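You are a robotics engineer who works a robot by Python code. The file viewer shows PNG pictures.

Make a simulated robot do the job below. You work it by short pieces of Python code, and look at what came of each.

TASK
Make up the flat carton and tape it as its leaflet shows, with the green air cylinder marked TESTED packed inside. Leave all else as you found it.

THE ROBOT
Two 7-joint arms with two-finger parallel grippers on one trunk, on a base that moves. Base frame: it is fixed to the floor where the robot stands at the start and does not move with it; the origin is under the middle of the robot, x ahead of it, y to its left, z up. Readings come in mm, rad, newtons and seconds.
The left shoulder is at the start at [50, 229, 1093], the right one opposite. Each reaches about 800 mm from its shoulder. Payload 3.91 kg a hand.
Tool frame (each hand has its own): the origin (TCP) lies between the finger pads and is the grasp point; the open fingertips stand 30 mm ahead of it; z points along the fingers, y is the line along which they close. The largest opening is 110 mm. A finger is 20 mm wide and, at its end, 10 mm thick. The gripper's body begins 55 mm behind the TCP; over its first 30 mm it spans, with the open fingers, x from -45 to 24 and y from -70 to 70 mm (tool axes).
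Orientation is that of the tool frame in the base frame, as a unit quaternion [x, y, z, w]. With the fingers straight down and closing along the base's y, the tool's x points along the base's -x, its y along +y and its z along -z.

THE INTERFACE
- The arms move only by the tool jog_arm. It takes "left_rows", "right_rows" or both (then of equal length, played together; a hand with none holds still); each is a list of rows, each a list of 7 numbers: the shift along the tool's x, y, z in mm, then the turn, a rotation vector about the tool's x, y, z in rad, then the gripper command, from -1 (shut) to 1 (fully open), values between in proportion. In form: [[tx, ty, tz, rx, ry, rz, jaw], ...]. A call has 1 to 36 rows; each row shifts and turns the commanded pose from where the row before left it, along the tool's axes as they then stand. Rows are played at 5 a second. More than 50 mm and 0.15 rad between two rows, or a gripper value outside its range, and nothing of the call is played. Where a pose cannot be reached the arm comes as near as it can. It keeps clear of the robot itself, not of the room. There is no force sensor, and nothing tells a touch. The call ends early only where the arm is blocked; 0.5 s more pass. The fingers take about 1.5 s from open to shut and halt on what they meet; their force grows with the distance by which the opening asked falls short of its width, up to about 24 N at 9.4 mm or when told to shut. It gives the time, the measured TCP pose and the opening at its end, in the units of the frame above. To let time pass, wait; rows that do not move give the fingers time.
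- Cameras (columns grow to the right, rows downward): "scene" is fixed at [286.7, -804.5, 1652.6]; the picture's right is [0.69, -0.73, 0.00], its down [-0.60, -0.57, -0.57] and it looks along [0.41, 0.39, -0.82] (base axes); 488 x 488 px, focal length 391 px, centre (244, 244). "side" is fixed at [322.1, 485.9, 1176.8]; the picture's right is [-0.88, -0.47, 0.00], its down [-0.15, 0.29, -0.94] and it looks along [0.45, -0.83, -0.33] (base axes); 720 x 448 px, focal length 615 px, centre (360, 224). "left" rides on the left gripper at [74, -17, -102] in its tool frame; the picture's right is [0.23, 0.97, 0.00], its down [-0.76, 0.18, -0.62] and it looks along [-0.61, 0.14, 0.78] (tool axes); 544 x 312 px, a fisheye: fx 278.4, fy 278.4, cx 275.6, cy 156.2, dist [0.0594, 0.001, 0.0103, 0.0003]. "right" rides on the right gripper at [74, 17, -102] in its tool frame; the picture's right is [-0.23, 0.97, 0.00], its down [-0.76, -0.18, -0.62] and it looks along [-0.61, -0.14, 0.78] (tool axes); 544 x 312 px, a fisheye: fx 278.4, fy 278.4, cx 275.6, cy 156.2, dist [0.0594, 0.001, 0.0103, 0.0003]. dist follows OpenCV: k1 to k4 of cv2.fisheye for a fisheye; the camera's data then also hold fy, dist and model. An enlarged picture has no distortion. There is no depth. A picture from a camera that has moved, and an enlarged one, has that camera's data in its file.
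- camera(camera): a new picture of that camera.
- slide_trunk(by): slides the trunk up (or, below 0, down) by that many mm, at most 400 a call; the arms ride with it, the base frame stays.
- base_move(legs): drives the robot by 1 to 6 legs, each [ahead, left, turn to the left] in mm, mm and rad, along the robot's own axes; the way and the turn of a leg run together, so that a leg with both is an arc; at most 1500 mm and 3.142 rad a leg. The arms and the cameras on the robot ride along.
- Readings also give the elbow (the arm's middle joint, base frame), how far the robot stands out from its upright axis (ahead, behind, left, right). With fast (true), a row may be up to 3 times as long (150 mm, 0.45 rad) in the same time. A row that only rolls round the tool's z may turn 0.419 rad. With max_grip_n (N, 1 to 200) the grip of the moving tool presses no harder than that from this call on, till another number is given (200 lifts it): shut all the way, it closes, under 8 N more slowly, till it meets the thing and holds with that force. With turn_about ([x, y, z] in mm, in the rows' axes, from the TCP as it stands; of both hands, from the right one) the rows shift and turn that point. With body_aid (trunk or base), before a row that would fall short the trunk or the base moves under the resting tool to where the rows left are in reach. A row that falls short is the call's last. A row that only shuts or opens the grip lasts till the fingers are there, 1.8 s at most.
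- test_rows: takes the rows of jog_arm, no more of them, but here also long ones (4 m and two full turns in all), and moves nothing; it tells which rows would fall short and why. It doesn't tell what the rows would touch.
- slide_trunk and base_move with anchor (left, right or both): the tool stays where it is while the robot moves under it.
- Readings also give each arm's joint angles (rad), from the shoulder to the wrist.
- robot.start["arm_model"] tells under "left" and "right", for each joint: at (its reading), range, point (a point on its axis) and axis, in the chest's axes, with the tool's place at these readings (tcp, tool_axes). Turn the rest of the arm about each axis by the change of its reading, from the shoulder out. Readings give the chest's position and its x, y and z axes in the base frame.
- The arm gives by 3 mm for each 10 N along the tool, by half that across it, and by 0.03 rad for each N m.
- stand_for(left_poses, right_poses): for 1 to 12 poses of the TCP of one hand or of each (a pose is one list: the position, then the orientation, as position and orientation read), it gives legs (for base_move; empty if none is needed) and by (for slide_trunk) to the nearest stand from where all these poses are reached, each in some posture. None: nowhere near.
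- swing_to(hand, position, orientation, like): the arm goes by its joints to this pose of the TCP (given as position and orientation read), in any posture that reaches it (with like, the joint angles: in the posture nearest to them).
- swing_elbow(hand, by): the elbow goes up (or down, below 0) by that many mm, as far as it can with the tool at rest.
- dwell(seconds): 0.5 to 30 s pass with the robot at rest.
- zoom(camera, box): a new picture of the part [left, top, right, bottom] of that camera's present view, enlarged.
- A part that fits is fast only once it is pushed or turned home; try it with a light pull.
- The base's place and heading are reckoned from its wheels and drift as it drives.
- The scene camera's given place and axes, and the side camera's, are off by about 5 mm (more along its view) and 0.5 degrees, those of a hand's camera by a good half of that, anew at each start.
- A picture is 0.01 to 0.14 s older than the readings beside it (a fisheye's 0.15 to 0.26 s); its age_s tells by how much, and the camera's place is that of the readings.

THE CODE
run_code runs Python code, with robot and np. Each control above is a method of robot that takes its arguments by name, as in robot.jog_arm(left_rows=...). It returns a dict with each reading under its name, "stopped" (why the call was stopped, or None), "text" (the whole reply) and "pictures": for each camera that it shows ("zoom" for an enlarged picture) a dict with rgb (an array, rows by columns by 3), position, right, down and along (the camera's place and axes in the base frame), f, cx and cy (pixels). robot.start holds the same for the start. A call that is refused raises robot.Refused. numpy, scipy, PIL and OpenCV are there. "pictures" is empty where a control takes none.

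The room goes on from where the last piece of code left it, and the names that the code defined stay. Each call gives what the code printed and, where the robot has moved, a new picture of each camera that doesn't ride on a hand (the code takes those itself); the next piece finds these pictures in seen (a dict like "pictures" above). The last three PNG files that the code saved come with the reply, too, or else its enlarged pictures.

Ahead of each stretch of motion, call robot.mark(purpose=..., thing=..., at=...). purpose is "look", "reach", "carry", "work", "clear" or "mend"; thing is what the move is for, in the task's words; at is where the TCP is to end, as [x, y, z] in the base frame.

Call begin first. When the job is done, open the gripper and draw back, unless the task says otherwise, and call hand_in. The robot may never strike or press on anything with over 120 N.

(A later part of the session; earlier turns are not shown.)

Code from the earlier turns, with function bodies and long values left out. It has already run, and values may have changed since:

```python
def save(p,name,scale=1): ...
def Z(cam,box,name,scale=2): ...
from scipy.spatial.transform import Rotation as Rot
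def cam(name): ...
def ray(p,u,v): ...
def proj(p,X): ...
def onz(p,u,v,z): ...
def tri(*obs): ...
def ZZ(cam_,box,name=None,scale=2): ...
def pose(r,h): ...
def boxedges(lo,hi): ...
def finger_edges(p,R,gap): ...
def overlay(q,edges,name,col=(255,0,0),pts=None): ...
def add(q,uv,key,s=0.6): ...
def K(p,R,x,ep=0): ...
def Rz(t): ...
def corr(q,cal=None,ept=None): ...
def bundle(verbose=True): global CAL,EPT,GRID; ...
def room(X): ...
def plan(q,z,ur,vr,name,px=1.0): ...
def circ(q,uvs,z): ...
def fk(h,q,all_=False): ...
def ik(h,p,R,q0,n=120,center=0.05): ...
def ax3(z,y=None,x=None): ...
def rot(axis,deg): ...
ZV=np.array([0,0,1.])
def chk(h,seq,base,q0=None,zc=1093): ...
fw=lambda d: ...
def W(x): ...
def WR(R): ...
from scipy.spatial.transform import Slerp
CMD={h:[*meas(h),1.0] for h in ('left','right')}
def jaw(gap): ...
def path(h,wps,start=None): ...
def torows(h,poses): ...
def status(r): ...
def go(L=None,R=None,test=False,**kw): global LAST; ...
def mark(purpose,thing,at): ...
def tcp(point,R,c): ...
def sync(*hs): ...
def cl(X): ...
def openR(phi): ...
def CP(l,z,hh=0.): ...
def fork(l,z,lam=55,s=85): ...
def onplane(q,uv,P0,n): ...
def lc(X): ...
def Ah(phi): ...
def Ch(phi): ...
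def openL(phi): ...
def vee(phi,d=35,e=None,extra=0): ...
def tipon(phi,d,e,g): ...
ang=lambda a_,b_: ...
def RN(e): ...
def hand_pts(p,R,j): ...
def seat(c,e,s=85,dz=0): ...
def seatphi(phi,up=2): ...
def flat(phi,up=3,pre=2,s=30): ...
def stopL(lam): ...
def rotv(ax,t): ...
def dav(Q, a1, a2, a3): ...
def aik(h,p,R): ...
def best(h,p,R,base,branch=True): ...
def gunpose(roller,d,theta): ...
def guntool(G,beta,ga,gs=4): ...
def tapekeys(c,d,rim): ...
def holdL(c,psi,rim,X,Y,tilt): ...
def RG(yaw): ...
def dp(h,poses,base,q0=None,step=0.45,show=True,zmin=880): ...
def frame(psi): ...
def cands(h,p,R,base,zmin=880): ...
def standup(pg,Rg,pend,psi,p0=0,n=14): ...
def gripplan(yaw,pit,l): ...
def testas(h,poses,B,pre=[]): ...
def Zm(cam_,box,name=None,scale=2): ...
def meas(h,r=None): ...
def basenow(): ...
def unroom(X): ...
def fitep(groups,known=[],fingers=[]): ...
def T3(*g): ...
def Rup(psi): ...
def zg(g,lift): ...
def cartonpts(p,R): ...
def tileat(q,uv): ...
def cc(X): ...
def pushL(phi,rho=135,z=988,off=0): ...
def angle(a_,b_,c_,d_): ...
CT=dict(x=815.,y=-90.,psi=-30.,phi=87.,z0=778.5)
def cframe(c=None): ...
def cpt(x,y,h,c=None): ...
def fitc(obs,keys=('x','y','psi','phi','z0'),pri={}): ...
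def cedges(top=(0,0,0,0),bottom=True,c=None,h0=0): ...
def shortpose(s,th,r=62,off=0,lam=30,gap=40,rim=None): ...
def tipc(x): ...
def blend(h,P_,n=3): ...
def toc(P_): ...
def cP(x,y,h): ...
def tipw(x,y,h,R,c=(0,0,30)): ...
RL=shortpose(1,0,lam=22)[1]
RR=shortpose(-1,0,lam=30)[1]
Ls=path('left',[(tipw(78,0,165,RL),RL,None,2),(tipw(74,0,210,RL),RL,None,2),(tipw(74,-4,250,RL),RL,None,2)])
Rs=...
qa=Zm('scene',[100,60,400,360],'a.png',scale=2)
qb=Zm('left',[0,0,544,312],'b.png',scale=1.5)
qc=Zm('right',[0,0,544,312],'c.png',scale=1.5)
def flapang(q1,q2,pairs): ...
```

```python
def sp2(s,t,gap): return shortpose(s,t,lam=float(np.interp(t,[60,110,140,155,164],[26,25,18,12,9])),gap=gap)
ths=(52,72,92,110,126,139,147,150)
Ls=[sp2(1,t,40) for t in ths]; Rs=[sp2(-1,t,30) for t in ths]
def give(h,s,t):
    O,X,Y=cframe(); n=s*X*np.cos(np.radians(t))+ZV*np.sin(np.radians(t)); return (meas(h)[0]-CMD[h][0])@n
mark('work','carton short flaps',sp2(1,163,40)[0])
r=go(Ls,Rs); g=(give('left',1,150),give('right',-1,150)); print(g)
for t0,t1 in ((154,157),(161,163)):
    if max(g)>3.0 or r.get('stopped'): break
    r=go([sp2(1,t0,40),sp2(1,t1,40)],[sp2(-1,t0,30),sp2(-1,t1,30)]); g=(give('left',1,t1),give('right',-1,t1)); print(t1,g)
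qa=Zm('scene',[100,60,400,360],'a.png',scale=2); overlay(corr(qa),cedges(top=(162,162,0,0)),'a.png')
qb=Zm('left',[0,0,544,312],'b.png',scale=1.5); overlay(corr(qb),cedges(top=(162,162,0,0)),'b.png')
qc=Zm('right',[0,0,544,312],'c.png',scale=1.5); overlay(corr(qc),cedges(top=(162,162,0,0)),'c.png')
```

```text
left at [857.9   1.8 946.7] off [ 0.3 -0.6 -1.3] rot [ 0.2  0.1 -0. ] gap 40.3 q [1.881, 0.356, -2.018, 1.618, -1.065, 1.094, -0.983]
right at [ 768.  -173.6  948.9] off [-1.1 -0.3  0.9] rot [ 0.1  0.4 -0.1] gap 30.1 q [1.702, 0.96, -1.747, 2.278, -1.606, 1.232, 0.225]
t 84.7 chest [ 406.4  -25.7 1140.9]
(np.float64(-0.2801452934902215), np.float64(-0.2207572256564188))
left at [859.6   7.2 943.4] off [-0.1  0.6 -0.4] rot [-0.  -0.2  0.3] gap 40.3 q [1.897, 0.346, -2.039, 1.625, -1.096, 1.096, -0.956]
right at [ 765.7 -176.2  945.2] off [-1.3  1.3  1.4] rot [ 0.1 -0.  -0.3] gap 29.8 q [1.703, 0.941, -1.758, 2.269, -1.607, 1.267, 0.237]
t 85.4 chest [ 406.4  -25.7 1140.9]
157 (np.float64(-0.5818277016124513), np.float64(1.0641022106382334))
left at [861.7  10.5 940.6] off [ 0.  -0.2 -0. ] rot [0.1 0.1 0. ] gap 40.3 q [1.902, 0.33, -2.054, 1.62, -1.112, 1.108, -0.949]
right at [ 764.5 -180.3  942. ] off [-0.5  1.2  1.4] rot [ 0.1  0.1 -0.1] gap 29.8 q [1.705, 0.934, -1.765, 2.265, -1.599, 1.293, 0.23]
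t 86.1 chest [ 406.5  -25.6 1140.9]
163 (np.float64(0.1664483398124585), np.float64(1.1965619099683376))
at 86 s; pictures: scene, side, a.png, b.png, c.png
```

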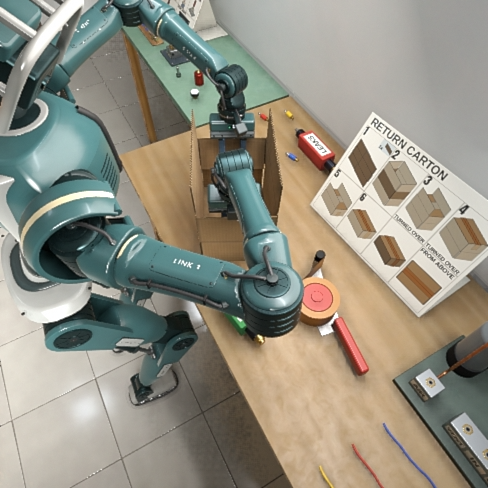

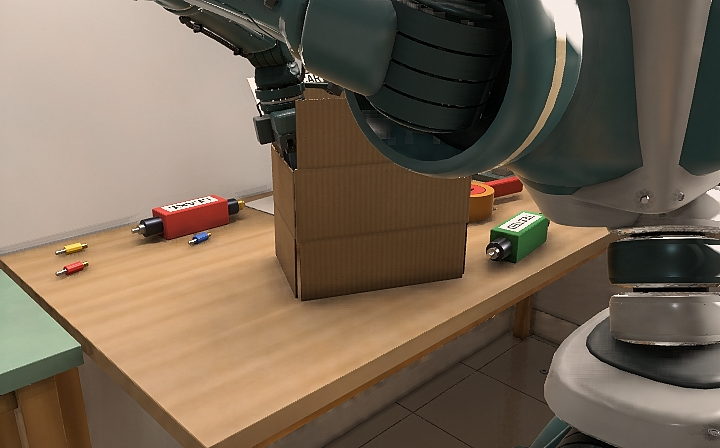

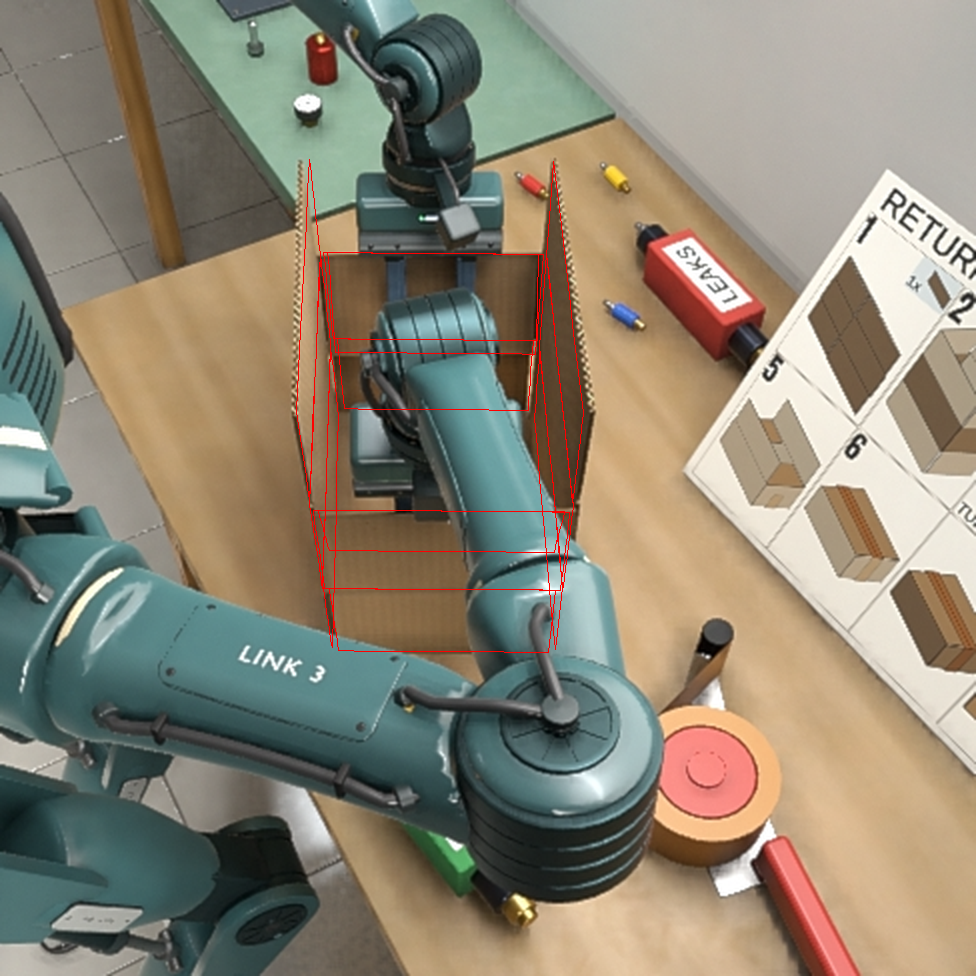

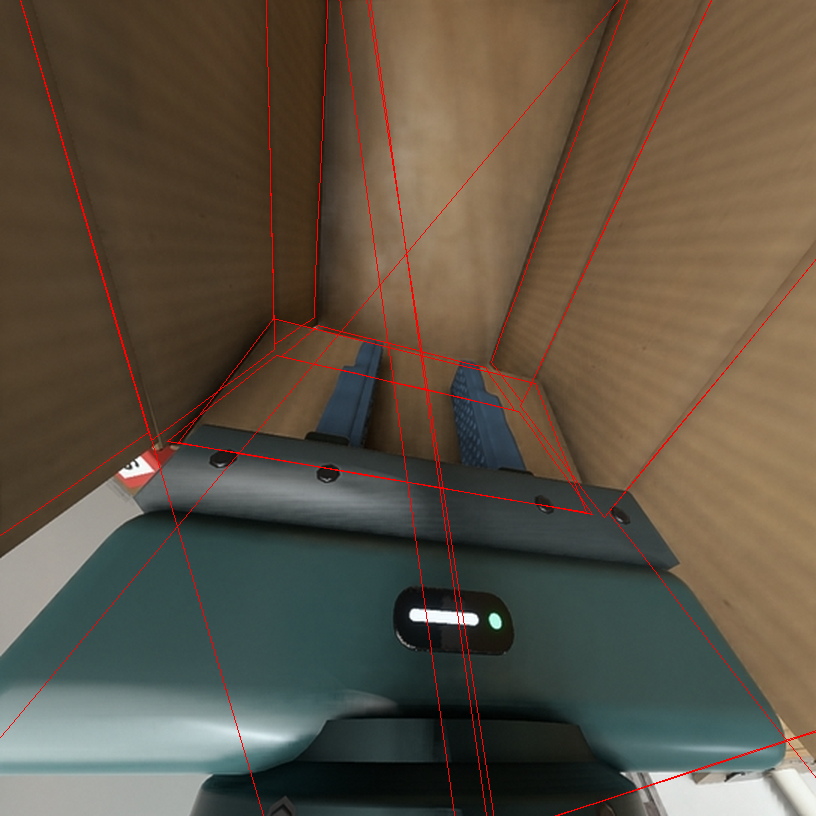

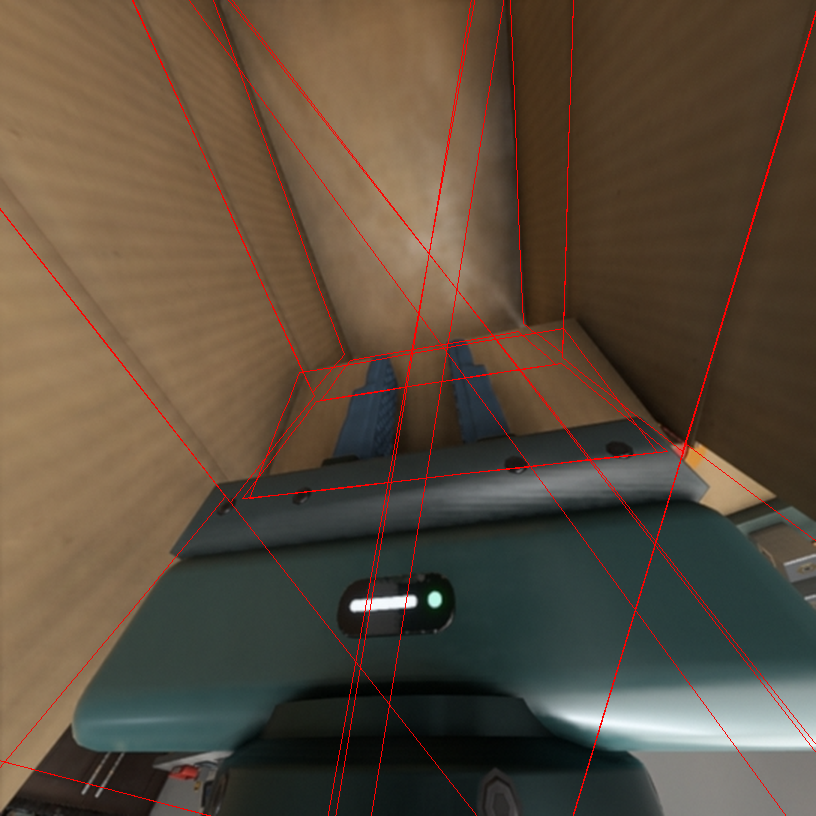

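```python
def hboxes(h,j):
    g=(j+1)*55/2; cy=-17 if h=='left' else 17
    B=[]
    for s in(1,-1):
        B+=[((-10,10),sorted((s*g,s*(g+10))),(0,30)),((-14,14),sorted((s*g,s*(g+16))),(-55,0))]
    B+=[((-24,24),(-63,63),(-80,-55)),((-27,27),(-72,72),(-115,-78)),((-47,-24),(-22,22),(-105,-58)),((66,103),(cy-20,cy+20),(-130,-88)),((20,70),(cy-8,cy+8),(-135,-115)),((-38,38),(-38,38),(-160,-115)),((-48,48),(-48,48),(-235,-150))]
    return np.array(B,float)
def boxpts(B,st=9):
    out=[]
    for b_ in B:
        ax_=[np.linspace(lo,hi,max(2,int((hi-lo)/st)+2)) for lo,hi in b_]
        G_=np.stack(np.meshgrid(*ax_,indexing='ij'),-1).reshape(-1,3)
        m=np.zeros(len(G_),bool)
        for k in range(3): m|=np.isclose(G_[:,k],b_[k][0])|np.isclose(G_[:,k],b_[k][1])
        out.append(G_[m])
    return np.vstack(out)
def sdf(B,P_):
    c=B.mean(2); hs=(B[:,:,1]-B[:,:,0])/2
    d=np.abs(P_[:,None]-c[None])-hs[None]
    return (np.linalg.norm(np.maximum(d,0),axis=2)+np.minimum(d.max(2),0))
def dist(A,B_):
    """A,B_: (p,R,boxes)"""
    P_=boxpts(A[2])@A[1].T+A[0]; D=sdf(B_[2],(P_-B_[0])@B_[1]); i=np.unravel_index(D.argmin(),D.shape); return D[i],int(i[1])
def H(h,x): return (x[0],x[1],hboxes(h,x[2]))
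HL=190.  # long-flap hinge height (mid board)
def lflap(s,th,hl=None):
    O,X,Y=cframe(); t=np.radians(th); al=-s*Y*np.sin(t)+ZV*np.cos(t); n=s*Y*np.cos(t)+ZV*np.sin(t)
    R_=np.stack([X,al,np.cross(X,al)],1); return (cP(0,s*90.75,hl or 191.5),R_,np.array([[(-126,126),(0,89.5),(-1.5,1.5)]],float))
def Lhold(tilt=35,yaw=14):
    O,X,Y=cframe(); f_=rot(ZV,yaw)@Y; t=np.radians(tilt); return ax3(f_*np.sin(t)-ZV*np.cos(t),x=f_)
def onflap(h,s,th,r,x,R_,gap,off=0,hl=191.5,fing=None):
    """put the fingertips so that the corner nearest to the flap's outer face touches it at radius r; x = hand centre along the seam"""
    O,X,Y=cframe(); t=np.radians(th); al=-s*Y*np.sin(t)+ZV*np.cos(t); n=s*Y*np.cos(t)+ZV*np.sin(t)
    g=gap/2; C_=np.array([[a_,b_,30] for a_ in(-10,10) for b_ in(-g-10,-g,g,g+10)],float)@R_.T
    c=R_@np.array([0,0,30.]); dn=((C_-c)@n).min()
    tip=cP(x,s*90.75,hl)+r*al+(1.5+off-dn)*n
    return tip-c,R_,jaw(gap)
BASE=basenow(); print(BASE)
for tilt,yaw in((35,14),(40,14),(30,14)):
    RLh=Lhold(tilt,yaw)
    PL=[onflap('left',-1,t,r_,0,RLh,80) for t,r_ in((0,62),(20,62),(45,62),(70,66),(85,75))]
    print(tilt,yaw,[np.round(tipc(x)) for x in PL]); dp('left',PL,BASE)
RRl=shortpose(-1,0,lam=35)[1]
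PR=[onflap('right',1,t,r_,-95,RRl,4) for t,r_ in((0,62),(20,62),(45,60),(70,52),(90,46))]
print([np.round(tipc(x)) for x in PR]); dp('right',PR,BASE)
```

```text
(np.float64(408.0122532971795), np.float64(-28.187433098911683), np.float64(0.3434192040033687), np.float64(1140.9))
35 14 [array([   0., -112.,  254.]), array([  0., -87., 256.]), array([  0., -55., 244.]), array([  0., -32., 222.]), array([  0., -17., 206.])]
margin 0.11
  0 [2.28, 0.2, -1.7, 2.4, -1.66, 1.31, 2.02] elbow [ 691.  246. 1339.] 0.11
  1 [2.27, 0.2, -1.74, 2.32, -1.67, 1.28, 1.95] elbow [ 694.  244. 1336.] 0.19
  2 [2.23, 0.16, -1.81, 2.23, -1.73, 1.24, 1.9] elbow [ 704.  234. 1326.] 0.28
  3 [2.18, 0.12, -1.87, 2.16, -1.8, 1.2, 1.89] elbow [ 715.  222. 1313.] 0.35
  4 [2.14, 0.09, -1.91, 2.12, -1.85, 1.18, 1.89] elbow [ 722.  213. 1302.] 0.4
40 14 [array([   0., -112.,  254.]), array([  0., -86., 256.]), array([  0., -55., 243.]), array([  0., -32., 223.]), array([  0., -17., 206.])]
margin 0.06
  0 [2.35, 0.16, -1.75, 2.45, -1.74, 1.28, 2.14] elbow [ 678.  232. 1356.] 0.06
  1 [2.34, 0.16, -1.79, 2.37, -1.75, 1.25, 2.06] elbow [ 682.  232. 1353.] 0.14
  2 [2.3, 0.12, -1.86, 2.28, -1.82, 1.21, 2.02] elbow [ 693.  221. 1342.] 0.23
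  3 [2.24, 0.08, -1.93, 2.22, -1.89, 1.18, 2.02] elbow [ 704.  209. 1329.] 0.3
  4 [2.2, 0.05, -1.97, 2.17, -1.94, 1.15, 2.03] elbow [ 712.  200. 1318.] 0.35
30 14 [array([   0., -113.,  254.]), array([  0., -87., 256.]), array([  0., -56., 244.]), array([  0., -31., 221.]), array([  0., -17., 205.])]
margin 0.16
  0 [2.37, 0.21, -1.77, 2.35, -1.52, 1.19, 1.92] elbow [ 674.  249. 1358.] 0.16
  1 [2.35, 0.2, -1.8, 2.27, -1.53, 1.17, 1.85] elbow [ 678.  245. 1355.] 0.24
  2 [2.31, 0.16, -1.86, 2.18, -1.58, 1.13, 1.8] elbow [ 689.  232. 1345.] 0.34
  3 [2.25, 0.11, -1.92, 2.11, -1.65, 1.09, 1.8] elbow [ 702.  218. 1331.] 0.41
  4 [2.21, 0.08, -1.96, 2.06, -1.69, 1.07, 1.8] elbow [ 710.  208. 1320.] 0.45
[array([-95., 104., 254.]), array([-95.,  83., 255.]), array([-95.,  58., 244.]), array([-95.,  46., 220.]), array([-95.,  45., 199.])]
margin 0.26
  0 [2.1, 1.16, -1.96, 2.0, -1.14, 1.0, -0.35] elbow [ 586. -533. 1205.] 0.51
  1 [2.16, 1.18, -2.0, 2.08, -1.16, 0.98, -0.29] elbow [ 578. -536. 1210.] 0.43
  2 [2.18, 1.2, -2.04, 2.18, -1.21, 0.94, -0.21] elbow [ 572. -539. 1208.] 0.33
  3 [2.1, 1.22, -2.02, 2.24, -1.31, 0.9, -0.16] elbow [ 572. -541. 1195.] 0.27
  4 [1.98, 1.23, -1.97, 2.25, -1.39, 0.88, -0.14] elbow [ 574. -543. 1182.] 0.26
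at 86 s; pictures: none, as the robot has not moved
```

```python
def slerp(Ra,Rb,w): return Slerp([0,1],Rot.from_matrix([Ra,Rb]))([w]).as_matrix()[0]
RLa=shortpose(1,0,lam=20)[1]; RLb=Lhold(22,18); RLh=Lhold(32,18)
RRa=shortpose(-1,0,lam=24)[1]; RRl=shortpose(-1,0,lam=35)[1]
L1=path('left',[(tipw(86,0,146,shortpose(1,0,lam=16)[1]),shortpose(1,0,lam=16)[1],None,2),(tipw(78,0,190,RLa),RLa,None,2),(tipw(74,-2,240,RLa),RLa,None,2),(tipw(68,-10,285,slerp(RLa,RLb,.14)),slerp(RLa,RLb,.14),jaw(45),2)])
R1=path('right',[(tipw(-86,0,146,shortpose(-1,0,lam=16)[1]),shortpose(-1,0,lam=16)[1],None,2),(tipw(-78,0,190,RRa),RRa,None,2),(tipw(-80,2,240,RRa),RRa,jaw(24),2),(tipw(-86,12,285,slerp(RRa,RRl,.4)),slerp(RRa,RRl,.4),jaw(16),2)])
def plan_long(sL,sR):
    Ra=sL[1]
    wl=[(tipw(50,-45,304,slerp(Ra,RLb,.3)),slerp(Ra,RLb,.3),jaw(55),4),(tipw(20,-105,305,slerp(Ra,RLb,.65)),slerp(Ra,RLb,.65),jaw(68),4),(tipw(2,-135,288,slerp(Ra,RLb,.92)),slerp(Ra,RLb,.92),jaw(78),3),(*onflap('left',-1,0,62,0,RLb,80,off=12),2)]
    wr=[(tipw(-92,45,303,RRl),RRl,jaw(8),4),(tipw(-95,105,303,RRl),RRl,jaw(4),4),(tipw(-95,124,284,RRl),RRl,jaw(4),3),(*onflap('right',1,0,62,-95,RRl,4,off=12),2)]
    return path('left',wl,start=sL),path('right',wr,start=sR)
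L2,R2=plan_long(L1[-1],R1[-1])
def chk2(Lp,Rp,thn=None,thf=None):
    for i,(l,r_) in enumerate(zip(Lp,Rp)):
        tn=0 if thn is None else thn[i]; tf=0 if thf is None else thf[i]
        print(i,np.round(tipc(l)),np.round(tipc(r_)),'LR %.0f'%dist(H('left',l),H('right',r_))[0],'Lnear %.0f Lfar %.0f Rnear %.0f Rfar %.0f'%tuple(dist(lflap(s,t),H(h,x))[0] for h,x in(('left',l),('right',r_)) for s,t in((-1,tn),(1,tf))))
chk2(L1+L2,R1+R2)
go(L1+L2,R1+R2,test=True)
```

```text
0 [ 93.  -0. 136.] [-93.   0. 136.] LR 37 Lnear 17 Lfar 17 Rnear 17 Rfar 17
1 [ 86.  -0. 146.] [-86.   0. 146.] LR 39 Lnear 17 Lfar 17 Rnear 17 Rfar 17
2 [ 82.   0. 165.] [-81.  -0. 165.] LR 45 Lnear 17 Lfar 17 Rnear 17 Rfar 17
3 [ 78.  -0. 190.] [-78.   0. 190.] LR 54 Lnear 18 Lfar 18 Rnear 18 Rfar 18
4 [ 76.  -1. 215.] [-79.   1. 215.] LR 52 Lnear 26 Lfar 27 Rnear 27 Rfar 26
5 [ 74.  -2. 240.] [-80.   2. 240.] LR 52 Lnear 39 Lfar 42 Rnear 40 Rfar 38
6 [ 71.  -5. 263.] [-82.   6. 263.] LR 57 Lnear 45 Lfar 59 Rnear 59 Rfar 54
7 [ 68. -10. 285.] [-86.  12. 285.] LR 65 Lnear 45 Lfar 66 Rnear 80 Rfar 58
8 [ 64. -16. 292.] [-88.  18. 291.] LR 71 Lnear 39 Lfar 73 Rnear 88 Rfar 55
9 [ 60. -25. 298.] [-90.  26. 297.] LR 78 Lnear 32 Lfar 82 Rnear 96 Rfar 49
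10 [ 55. -34. 302.] [-91.  35. 301.] LR 87 Lnear 27 Lfar 92 Rnear 104 Rfar 42
11 [ 50. -45. 304.] [-92.  45. 303.] LR 98 Lnear 22 Lfar 104 Rnear 111 Rfar 34
12 [ 43. -58. 304.] [-94.  59. 303.] LR 112 Lnear 20 Lfar 119 Rnear 121 Rfar 24
13 [ 35. -74. 305.] [-94.  76. 303.] LR 132 Lnear 21 Lfar 138 Rnear 134 Rfar 16
14 [ 27. -91. 305.] [-95.  93. 303.] LR 156 Lnear 21 Lfar 158 Rnear 147 Rfar 17
15 [  20. -105.  305.] [-95. 105. 303.] LR 170 Lnear 23 Lfar 176 Rnear 157 Rfar 17
16 [  13. -118.  303.] [-95. 114. 300.] LR 182 Lnear 28 Lfar 195 Rnear 163 Rfar 17
17 [   6. -130.  296.] [-95. 121. 293.] LR 194 Lnear 33 Lfar 209 Rnear 166 Rfar 18
18 [   2. -135.  288.] [-95. 124. 284.] LR 199 Lnear 27 Lfar 206 Rnear 166 Rfar 20
19 [   0. -133.  274.] [-95. 122. 271.] LR 191 Lnear 20 Lfar 201 Rnear 160 Rfar 14
20 [   0. -129.  254.] [-95. 116. 254.] LR 176 Lnear 13 Lfar 194 Rnear 149 Rfar 6
left_rows 21 max step 25.2 0.146
right_rows 21 max step 25.2 0.07
every row is in reach
at 86 s; pictures: scene, side
```

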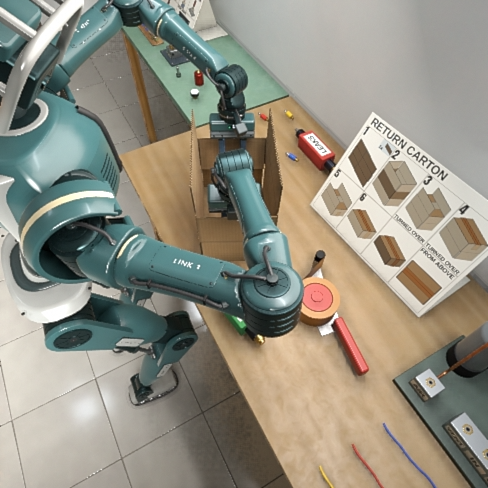

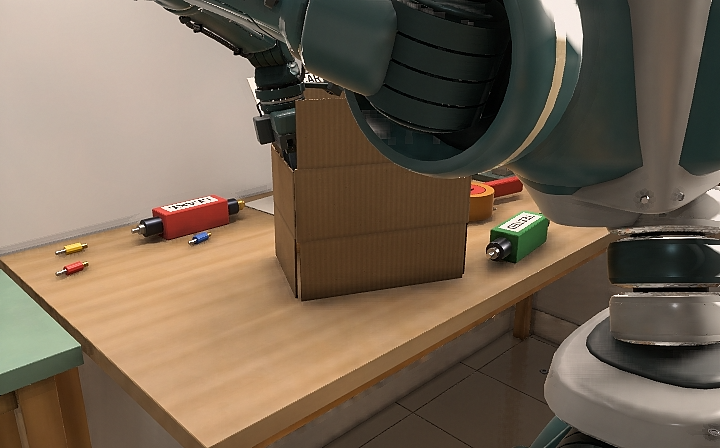

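```python
mark('reach','carton long flaps',L1[-1][0])
r=go(L1,R1)
qa=Zm('scene',[100,60,400,360],'a.png',scale=2); overlay(corr(qa),cedges(top=(90,90,0,0)),'a.png')
qb=Zm('left',[0,0,544,312],'b.png',scale=1.5); overlay(corr(qb),cedges(top=(90,90,0,0)),'b.png')
qc=Zm('right',[0,0,544,312],'c.png',scale=1.5); overlay(corr(qc),cedges(top=(90,90,0,0)),'c.png')
```

```text
left at [ 839.    -9.6 1092.2] off [2.1 0.4 0. ] rot [0.2 0.4 0.1] gap 45.6 q [2.119, 0.436, -1.869, 1.66, -0.859, 1.213, -0.698]
right at [ 779.8 -179.6 1093.6] off [0.9 0.8 3.2] rot [ 0.1  0.2 -0.3] gap 15.7 q [1.894, 1.101, -1.477, 2.229, -1.25, 1.286, 0.079]
t 88.2 chest [ 406.7  -25.3 1140.2]
at 88 s; pictures: scene, side, a.png, b.png, c.png
```

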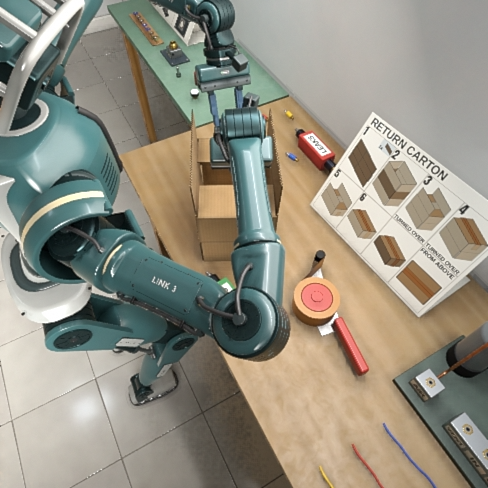

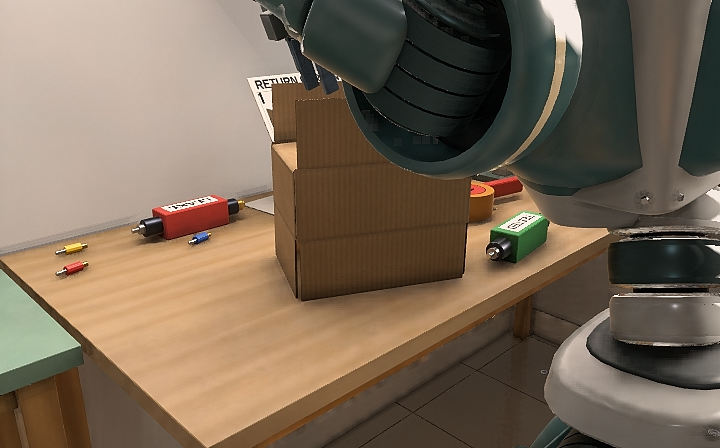

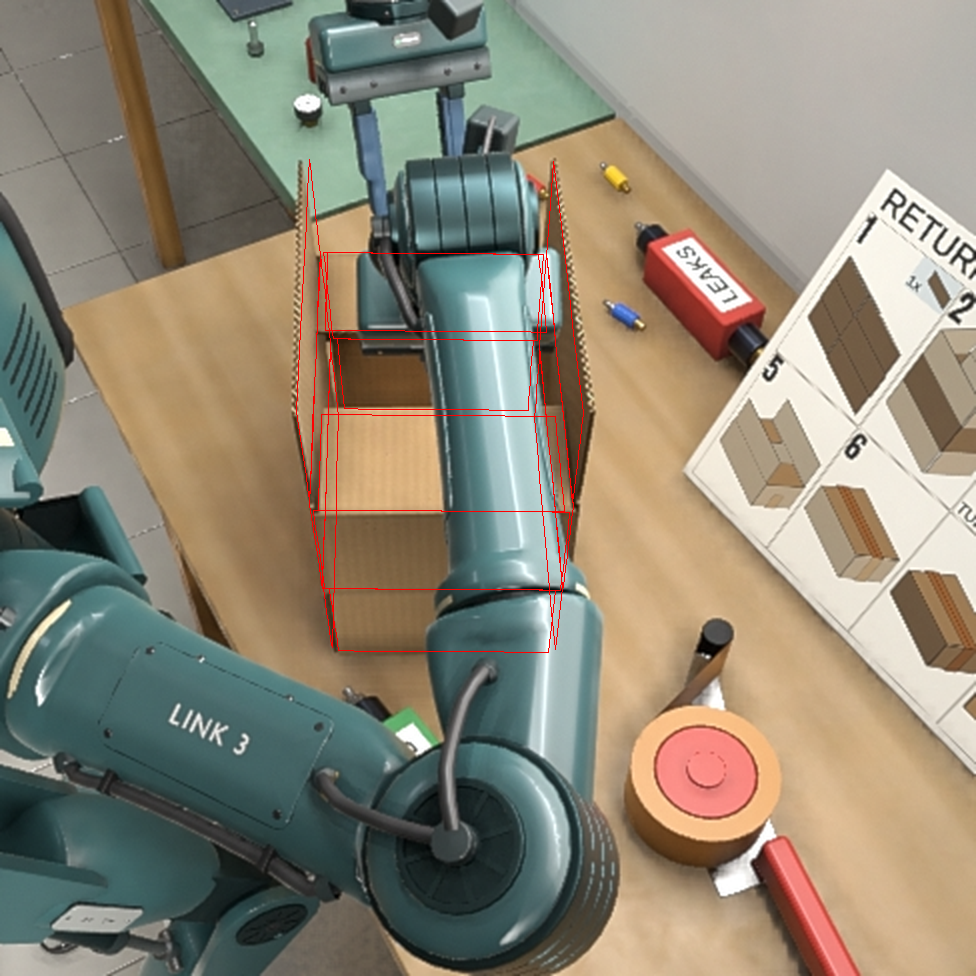

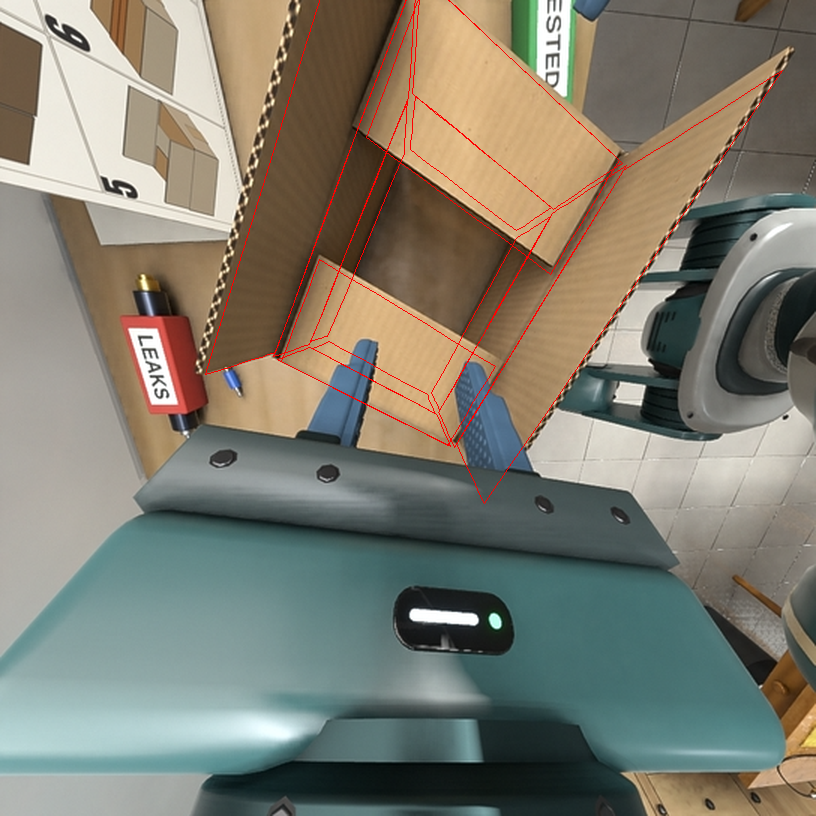

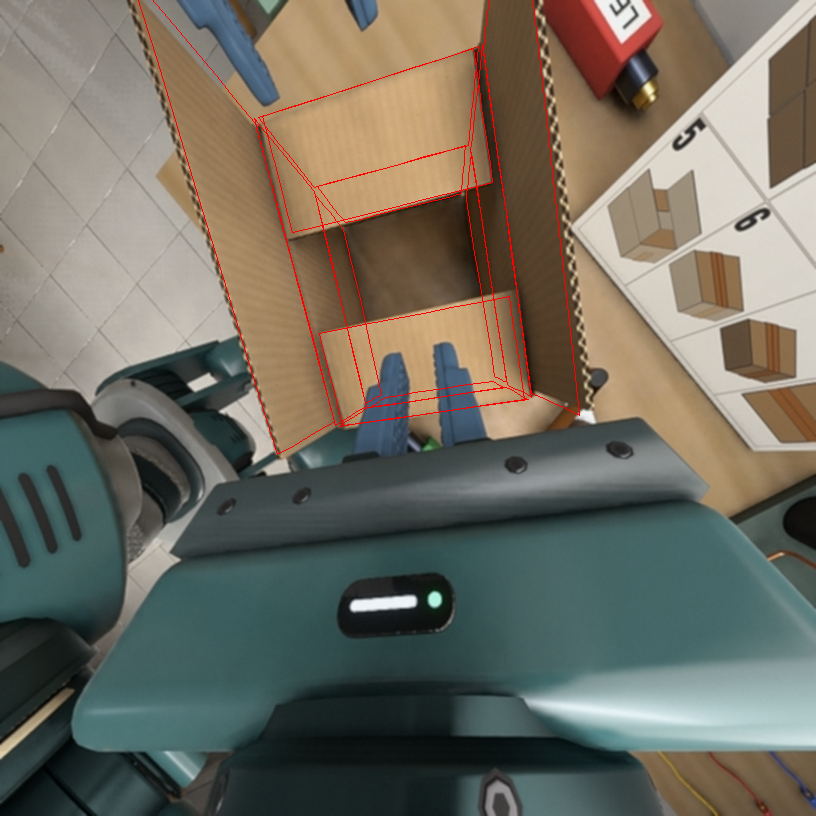

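```python
flapang(qb,qc,[('Lfar',(319,255),(493,182)),('Rnear',(553,267),(319,333)),('Rfar',(355,128),(516,290))])
for nm,a_,b_ in [('Lnear',(451,445),(257,119)),('Lfar',(276,355),(479,47)),('Rnear',(619,156),(341,428))]:
    print(nm,toc(T3((qb,a_),(qc,b_))))
obs=[(qb,(276,355),(131,85,190)),(qb,(451,445),(131,-85,190)),(qb,(619,156),(-131,-85,190)),
(qc,(257,119),(131,-85,190)),(qc,(479,47),(131,85,190)),(qc,(341,428),(-131,-85,190)),(qc,(531,397),(-131,85,190)),
(qa,(311,511),(-133,-88.5,189)),(qa,(576,511),(-133,88.5,189)),(qa,(322,254),(131.75,-86,190)),(qa,(545,254),(131.75,86,190))]
fitc(obs,pri={'z0':(779.5,1.0)})
for q,uv,h_ in((qb,(792,50),281),(qb,(201,372),281),(qc,(277,454),281),(qc,(590,408),281),(qa,(301,159),281),(qa,(555,158),281),(qa,(295,412),281),(qa,(595,410),281)):
    print(toc(onplane(q,uv,cP(0,0,h_),ZV)))
```

```text
Lfar [ 37.4  84.5 193.4] angle 87.6
Rnear [-41.1 -79.6 198.6] angle 84.3
Rfar [-43.9  89.9 196.5] angle 85.5
Lnear [132.8 -87.9 190.2]
Lfar [122.9  88.1 194.2]
Rnear [-129.4  -84.4  190. ]
{'x': 813.9, 'y': -87.6, 'psi': -26.4, 'phi': 87.5, 'z0': 780.2} res [ 3.6  4.2 -2.  -0.7  2.8 -1.8  6.  -3.1 -4.5 -0.1  3.3 -0.8 -2.7  3.7  3.5  0.4 -1.6  1.5  4.4 -2.5 -3.  -1.1  0.7]
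[-125.4  -90.3  281. ]
[122.4  91.4 281. ]
[-119.3  -92.3  281. ]
[-125.1   93.4  281. ]
[130.7 -97.7 281. ]
[125.9  90.8 281. ]
[-121.6  -93.4  281. ]
[-126.6   95.8  281. ]
at 88 s; pictures: none, as the robot has not moved
```

```python
CT['z0']=779.7; CT['y']=-86.8
RLb=Lhold(22,18); RLh=Lhold(32,18); RRl=shortpose(-1,0,lam=35)[1]
def plan_long(sL,sR):
    Ra=sL[1]
    wl=[(tipw(50,-45,304,slerp(Ra,RLb,.3)),slerp(Ra,RLb,.3),jaw(55),4),(tipw(20,-108,305,slerp(Ra,RLb,.65)),slerp(Ra,RLb,.65),jaw(68),4),(tipw(2,-137,288,slerp(Ra,RLb,.9)),slerp(Ra,RLb,.9),jaw(78),3),(*onflap('left',-1,0,64,0,RLb,80,off=16),2)]
    wr=[(tipw(-92,45,303,RRl),RRl,jaw(8),4),(tipw(-93,108,303,RRl),RRl,jaw(4),4),(tipw(-92,130,284,RRl),RRl,jaw(4),3),(*onflap('right',1,0,64,-90,RRl,4,off=18),2)]
    return path('left',wl,start=sL),path('right',wr,start=sR)
L2,R2=plan_long(CMD['left'],CMD['right'])
def Lf(t): return onflap('left',-1,t,np.interp(t,[0,50,70,85],[63,63,68,76]),0,Lhold(np.interp(t,[0,30,85],[22,23,32]),18),80)
def Rf(t): return onflap('right',1,t,np.interp(t,[0,45,90],[63,60,48]),np.interp(t,[0,30,90],[-90,-90,-100]),RRl,4,off=np.interp(t,[0,25],[2,0]))
ths=(-6,0,7,15,24,33,41,47)
L3=[Lf(t) for t in ths]; R3=[Rf(t) for t in ths]
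chk2(L2+L3,R2+R3,[0]*13+[max(t,0) for t in ths],[0]*13+[max(t,0) for t in ths])
r=go(L2+L3,R2+R3,test=True)
```

```text
0 [ 65. -17. 291.] [-88.  17. 291.] LR 71 Lnear 38 Lfar 73 Rnear 87 Rfar 56
1 [ 61. -25. 298.] [-89.  25. 297.] LR 78 Lnear 32 Lfar 82 Rnear 95 Rfar 50
2 [ 56. -34. 302.] [-91.  34. 301.] LR 87 Lnear 27 Lfar 92 Rnear 104 Rfar 42
3 [ 50. -45. 304.] [-92.  45. 303.] LR 98 Lnear 22 Lfar 104 Rnear 111 Rfar 34
4 [ 43. -59. 304.] [-93.  59. 303.] LR 112 Lnear 20 Lfar 119 Rnear 121 Rfar 23
5 [ 35. -76. 305.] [-94.  77. 303.] LR 134 Lnear 21 Lfar 139 Rnear 134 Rfar 16
6 [ 27. -93. 305.] [-93.  95. 303.] LR 159 Lnear 21 Lfar 160 Rnear 148 Rfar 16
7 [  20. -108.  305.] [-93. 108. 303.] LR 171 Lnear 24 Lfar 179 Rnear 159 Rfar 17
8 [  13. -121.  303.] [-93. 118. 300.] LR 184 Lnear 29 Lfar 197 Rnear 166 Rfar 19
9 [   6. -133.  296.] [-92. 126. 293.] LR 197 Lnear 36 Lfar 213 Rnear 171 Rfar 23
10 [   2. -137.  288.] [-92. 130. 284.] LR 205 Lnear 30 Lfar 210 Rnear 170 Rfar 26
11 [   1. -136.  275.] [-91. 128. 272.] LR 199 Lnear 23 Lfar 204 Rnear 165 Rfar 20
12 [   0. -133.  256.] [-90. 122. 256.] LR 184 Lnear 17 Lfar 198 Rnear 155 Rfar 12
13 [  -0. -123.  251.] [-90. 113. 252.] LR 167 Lnear 7 Lfar 188 Rnear 145 Rfar 3
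14 [  -0. -117.  254.] [-90. 106. 254.] LR 154 Lnear 3 Lfar 182 Rnear 139 Rfar -4
15 [  -0. -108.  257.] [-90.  99. 255.] LR 140 Lnear 3 Lfar 163 Rnear 122 Rfar -1
16 [  0. -98. 259.] [-90.  90. 255.] LR 123 Lnear 2 Lfar 140 Rnear 104 Rfar 2
17 [  0. -85. 258.] [-90.  79. 254.] LR 104 Lnear 4 Lfar 115 Rnear 85 Rfar 1
18 [  0. -73. 255.] [-91.  70. 250.] LR 87 Lnear 2 Lfar 90 Rnear 71 Rfar 1
19 [  0. -62. 250.] [-92.  62. 246.] LR 76 Lnear 1 Lfar 69 Rnear 63 Rfar 1
20 [  0. -55. 245.] [-93.  57. 242.] LR 70 Lnear 2 Lfar 55 Rnear 60 Rfar 2
left_rows 21 max step 20.5 0.142
right_rows 21 max step 17.9 0.029
every row is in reach
at 88 s; pictures: scene, side
```

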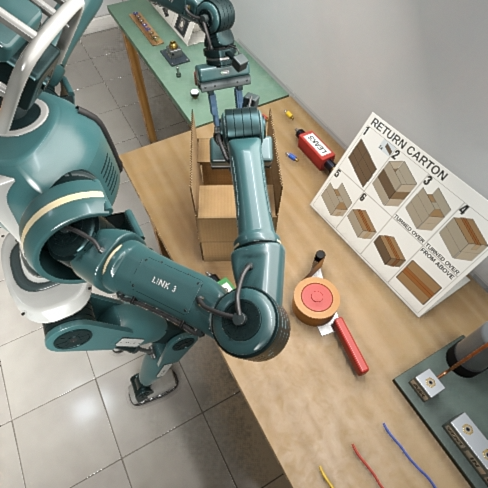

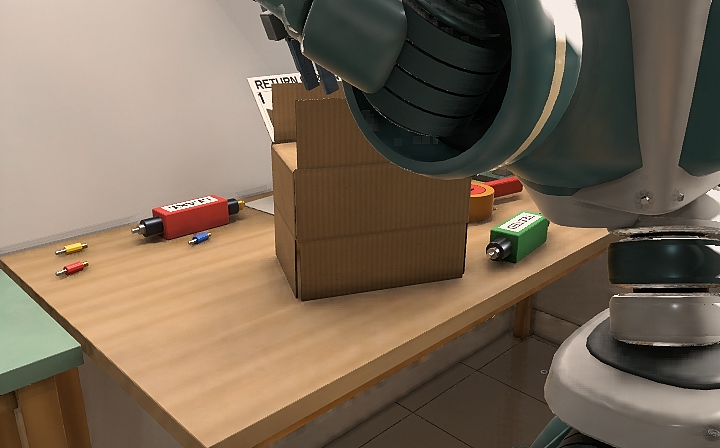

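```python
mark('reach','carton long flaps',L2[-1][0])
r=go(L2,R2)
if not r.get('stopped'):
    mark('work','carton long flaps',L3[-1][0])
    r=go(L3,R3)
qa=Zm('scene',[100,60,400,360],'a.png',scale=2); overlay(corr(qa),cedges(top=(90,90,47,47)),'a.png')
qb=Zm('left',[0,0,544,312],'b.png',scale=1.5); overlay(corr(qb),cedges(top=(90,90,47,47)),'b.png')
qc=Zm('side',[180,0,560,330],'c.png',scale=1.5); overlay(corr(qc),cedges(top=(90,90,47,47)),'c.png')
```

```text
left at [ 683.2  -27.  1060.6] off [-0.9 -0.8 -2.4] rot [ 0.4 -0.1  0.1] gap 80.4 q [2.672, 0.14, -1.944, 2.3, -1.133, 0.913, 1.744]
right at [ 874.8 -237.8 1062.2] off [-1.  -0.7  2.4] rot [ 0.1  0.  -0. ] gap 4.8 q [1.747, 1.148, -1.532, 1.916, -1.232, 1.154, -0.351]
t 91.5 chest [ 408.1  -25.9 1140.4]
left at [ 752.   -59.5 1050.2] off [-0.   1.1 -1.7] rot [ 0.7  0.1 -0.3] gap 79.8 q [2.567, 0.031, -2.049, 2.101, -1.257, 0.881, 1.686]
right at [ 818.6 -213.3 1050.4] off [ 2.8 -2.7  3.9] rot [-0.1 -0.6 -0.5] gap 3.7 q [1.742, 1.23, -1.524, 2.176, -1.323, 1.1, -0.157]
t 93.6 chest [ 408.   -25.6 1140.5]
at 94 s; pictures: scene, side, a.png, b.png, c.png
```

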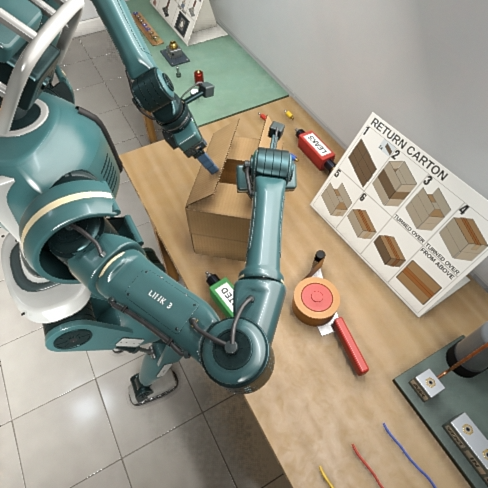

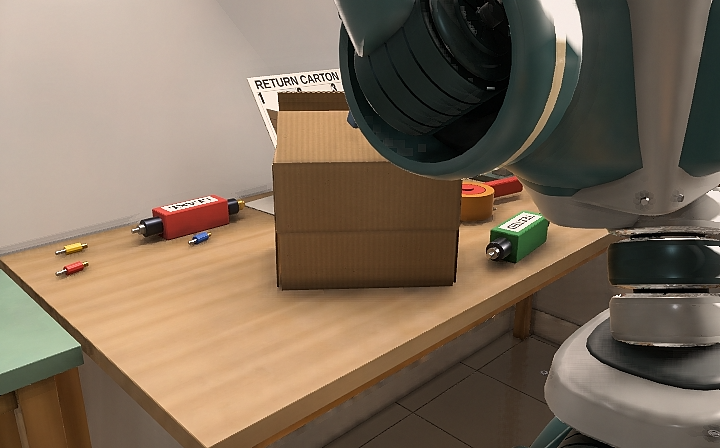

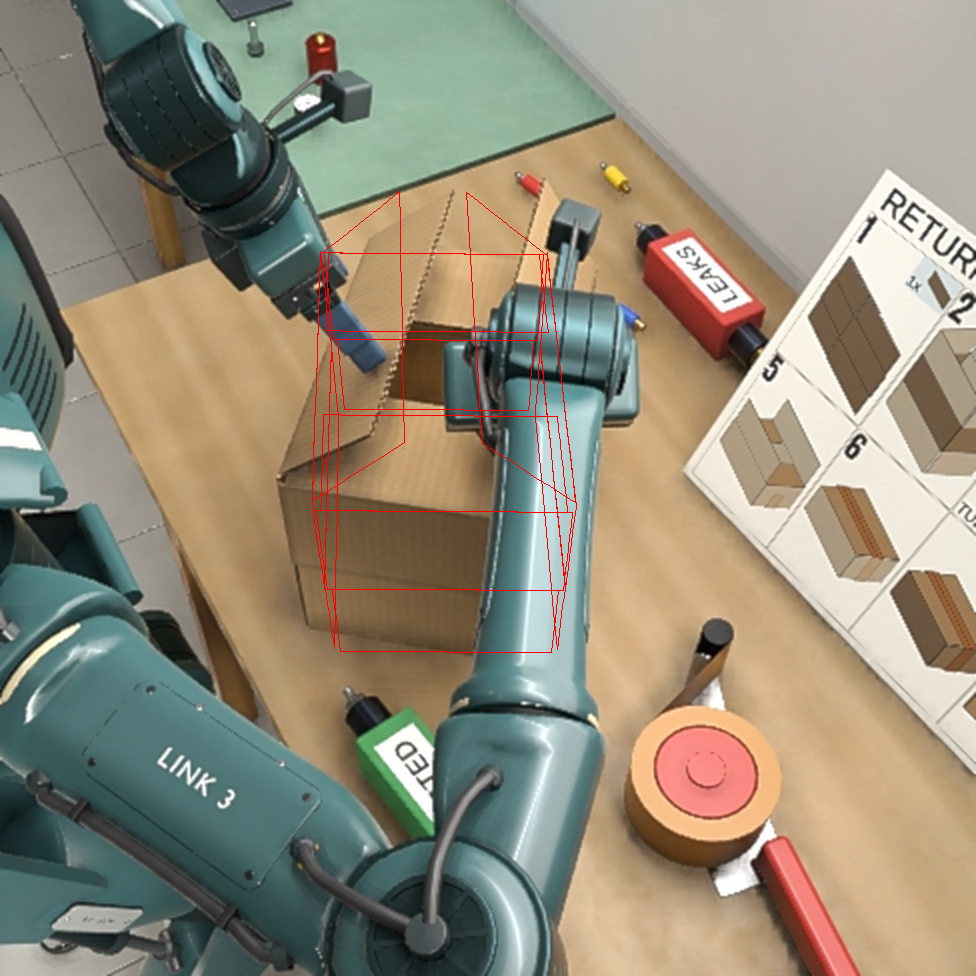

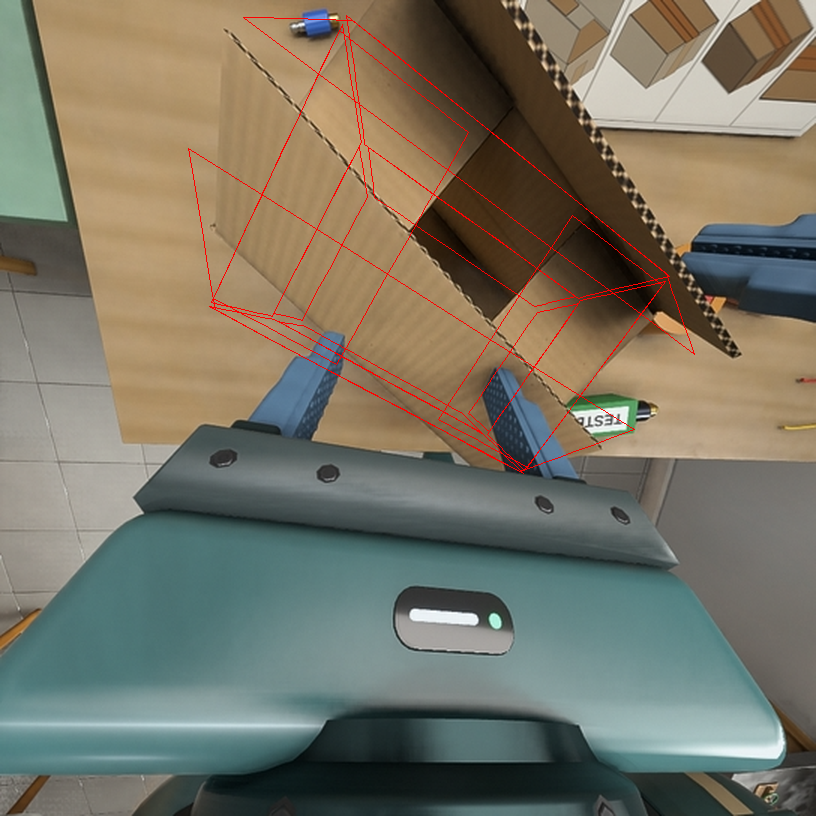

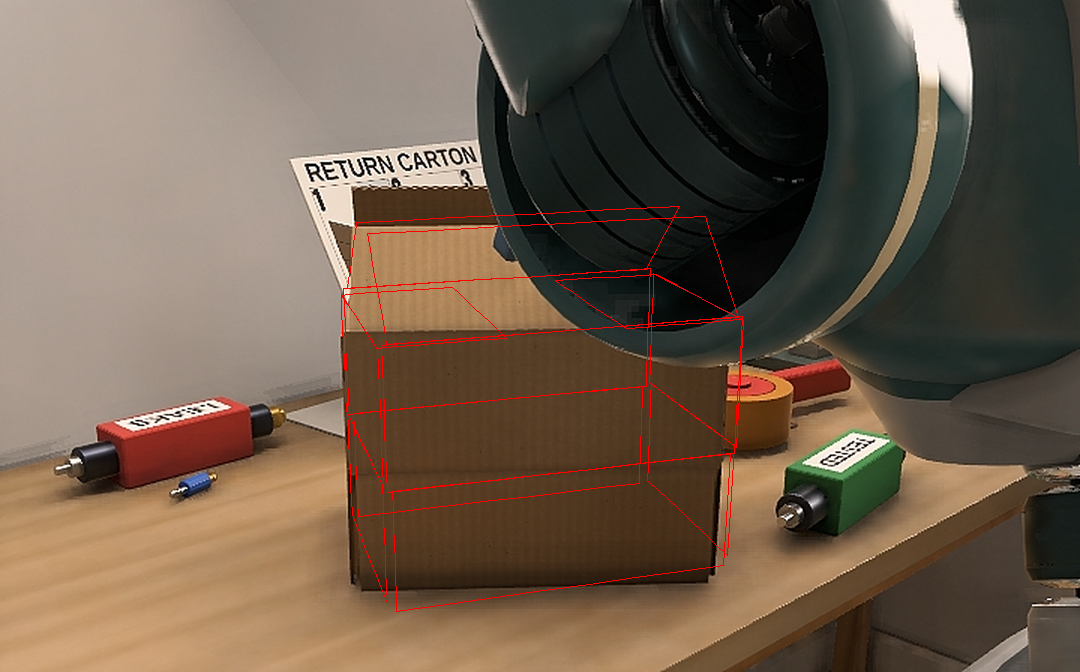

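```python
obs=[(qa,(280,484),(-133,-88.5,189)),(qa,(296,565),(-133,-88.5,93)),
(qb,(214,227),(129.5,-91,191.5)),(qb,(513,108),(43,85,190)),(qb,(411,232),(43,-85,190)) ,(qb,(581,222),(-43,85,191)),
(qc,(345,333),(129.5,-92,191.5)),(qc,(350,472),(129.5,-92,89.5)),(qc,(722,464),(-129.5,-92,89.5))]
obs=[o for o in obs if o[1]!=(411,232)]
fitc(obs,pri={'z0':(779.7,1.0),'phi':(88,1)})
print('near tip L',toc(T3((qa,(453,191)),(qb,(226,30)),(qc,(356,226)))))
print('near tip R',toc(T3((qa,(369,436)),(qb,(599,447)))))
print('far tip L',toc(T3((qa,(545,178)),(qc,(353,188)))))
for h in('left','right'): print(h,tipc(meas(h)),tipc(CMD[h]))
overlay(corr(qa),cedges(top=(90,90,35,50)),'a.png')
qd=Zm('right',[0,0,544,312],'c.png',scale=1.5); overlay(corr(qd),cedges(top=(90,90,35,50)),'c.png')
overlay(corr(qb),cedges(top=(90,90,35,50)),'b.png')
```

```text
{'x': 824.9, 'y': -88.9, 'psi': -42.0, 'phi': 93.0, 'z0': 780.8} res [ 2.3  0.5  1.1  0.2  0.4 -3.  -6.8  1.7  3.9  2.8  1.  -2.9  2.3 -1.1 -1.9  0.9  1.1  5. ]
near tip L [121.4 -28.1 251.2]
near tip R [-129.4  -22.8  248.4]
far tip L [128.6  39.6 268.7]
left [-19.5 -63.2 242.3] [-20.5 -62.3 244.1]
right [-80.   74.3 245. ] [-79.9  70.  241.1]
at 94 s; pictures: a.png, c.png, b.png
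```

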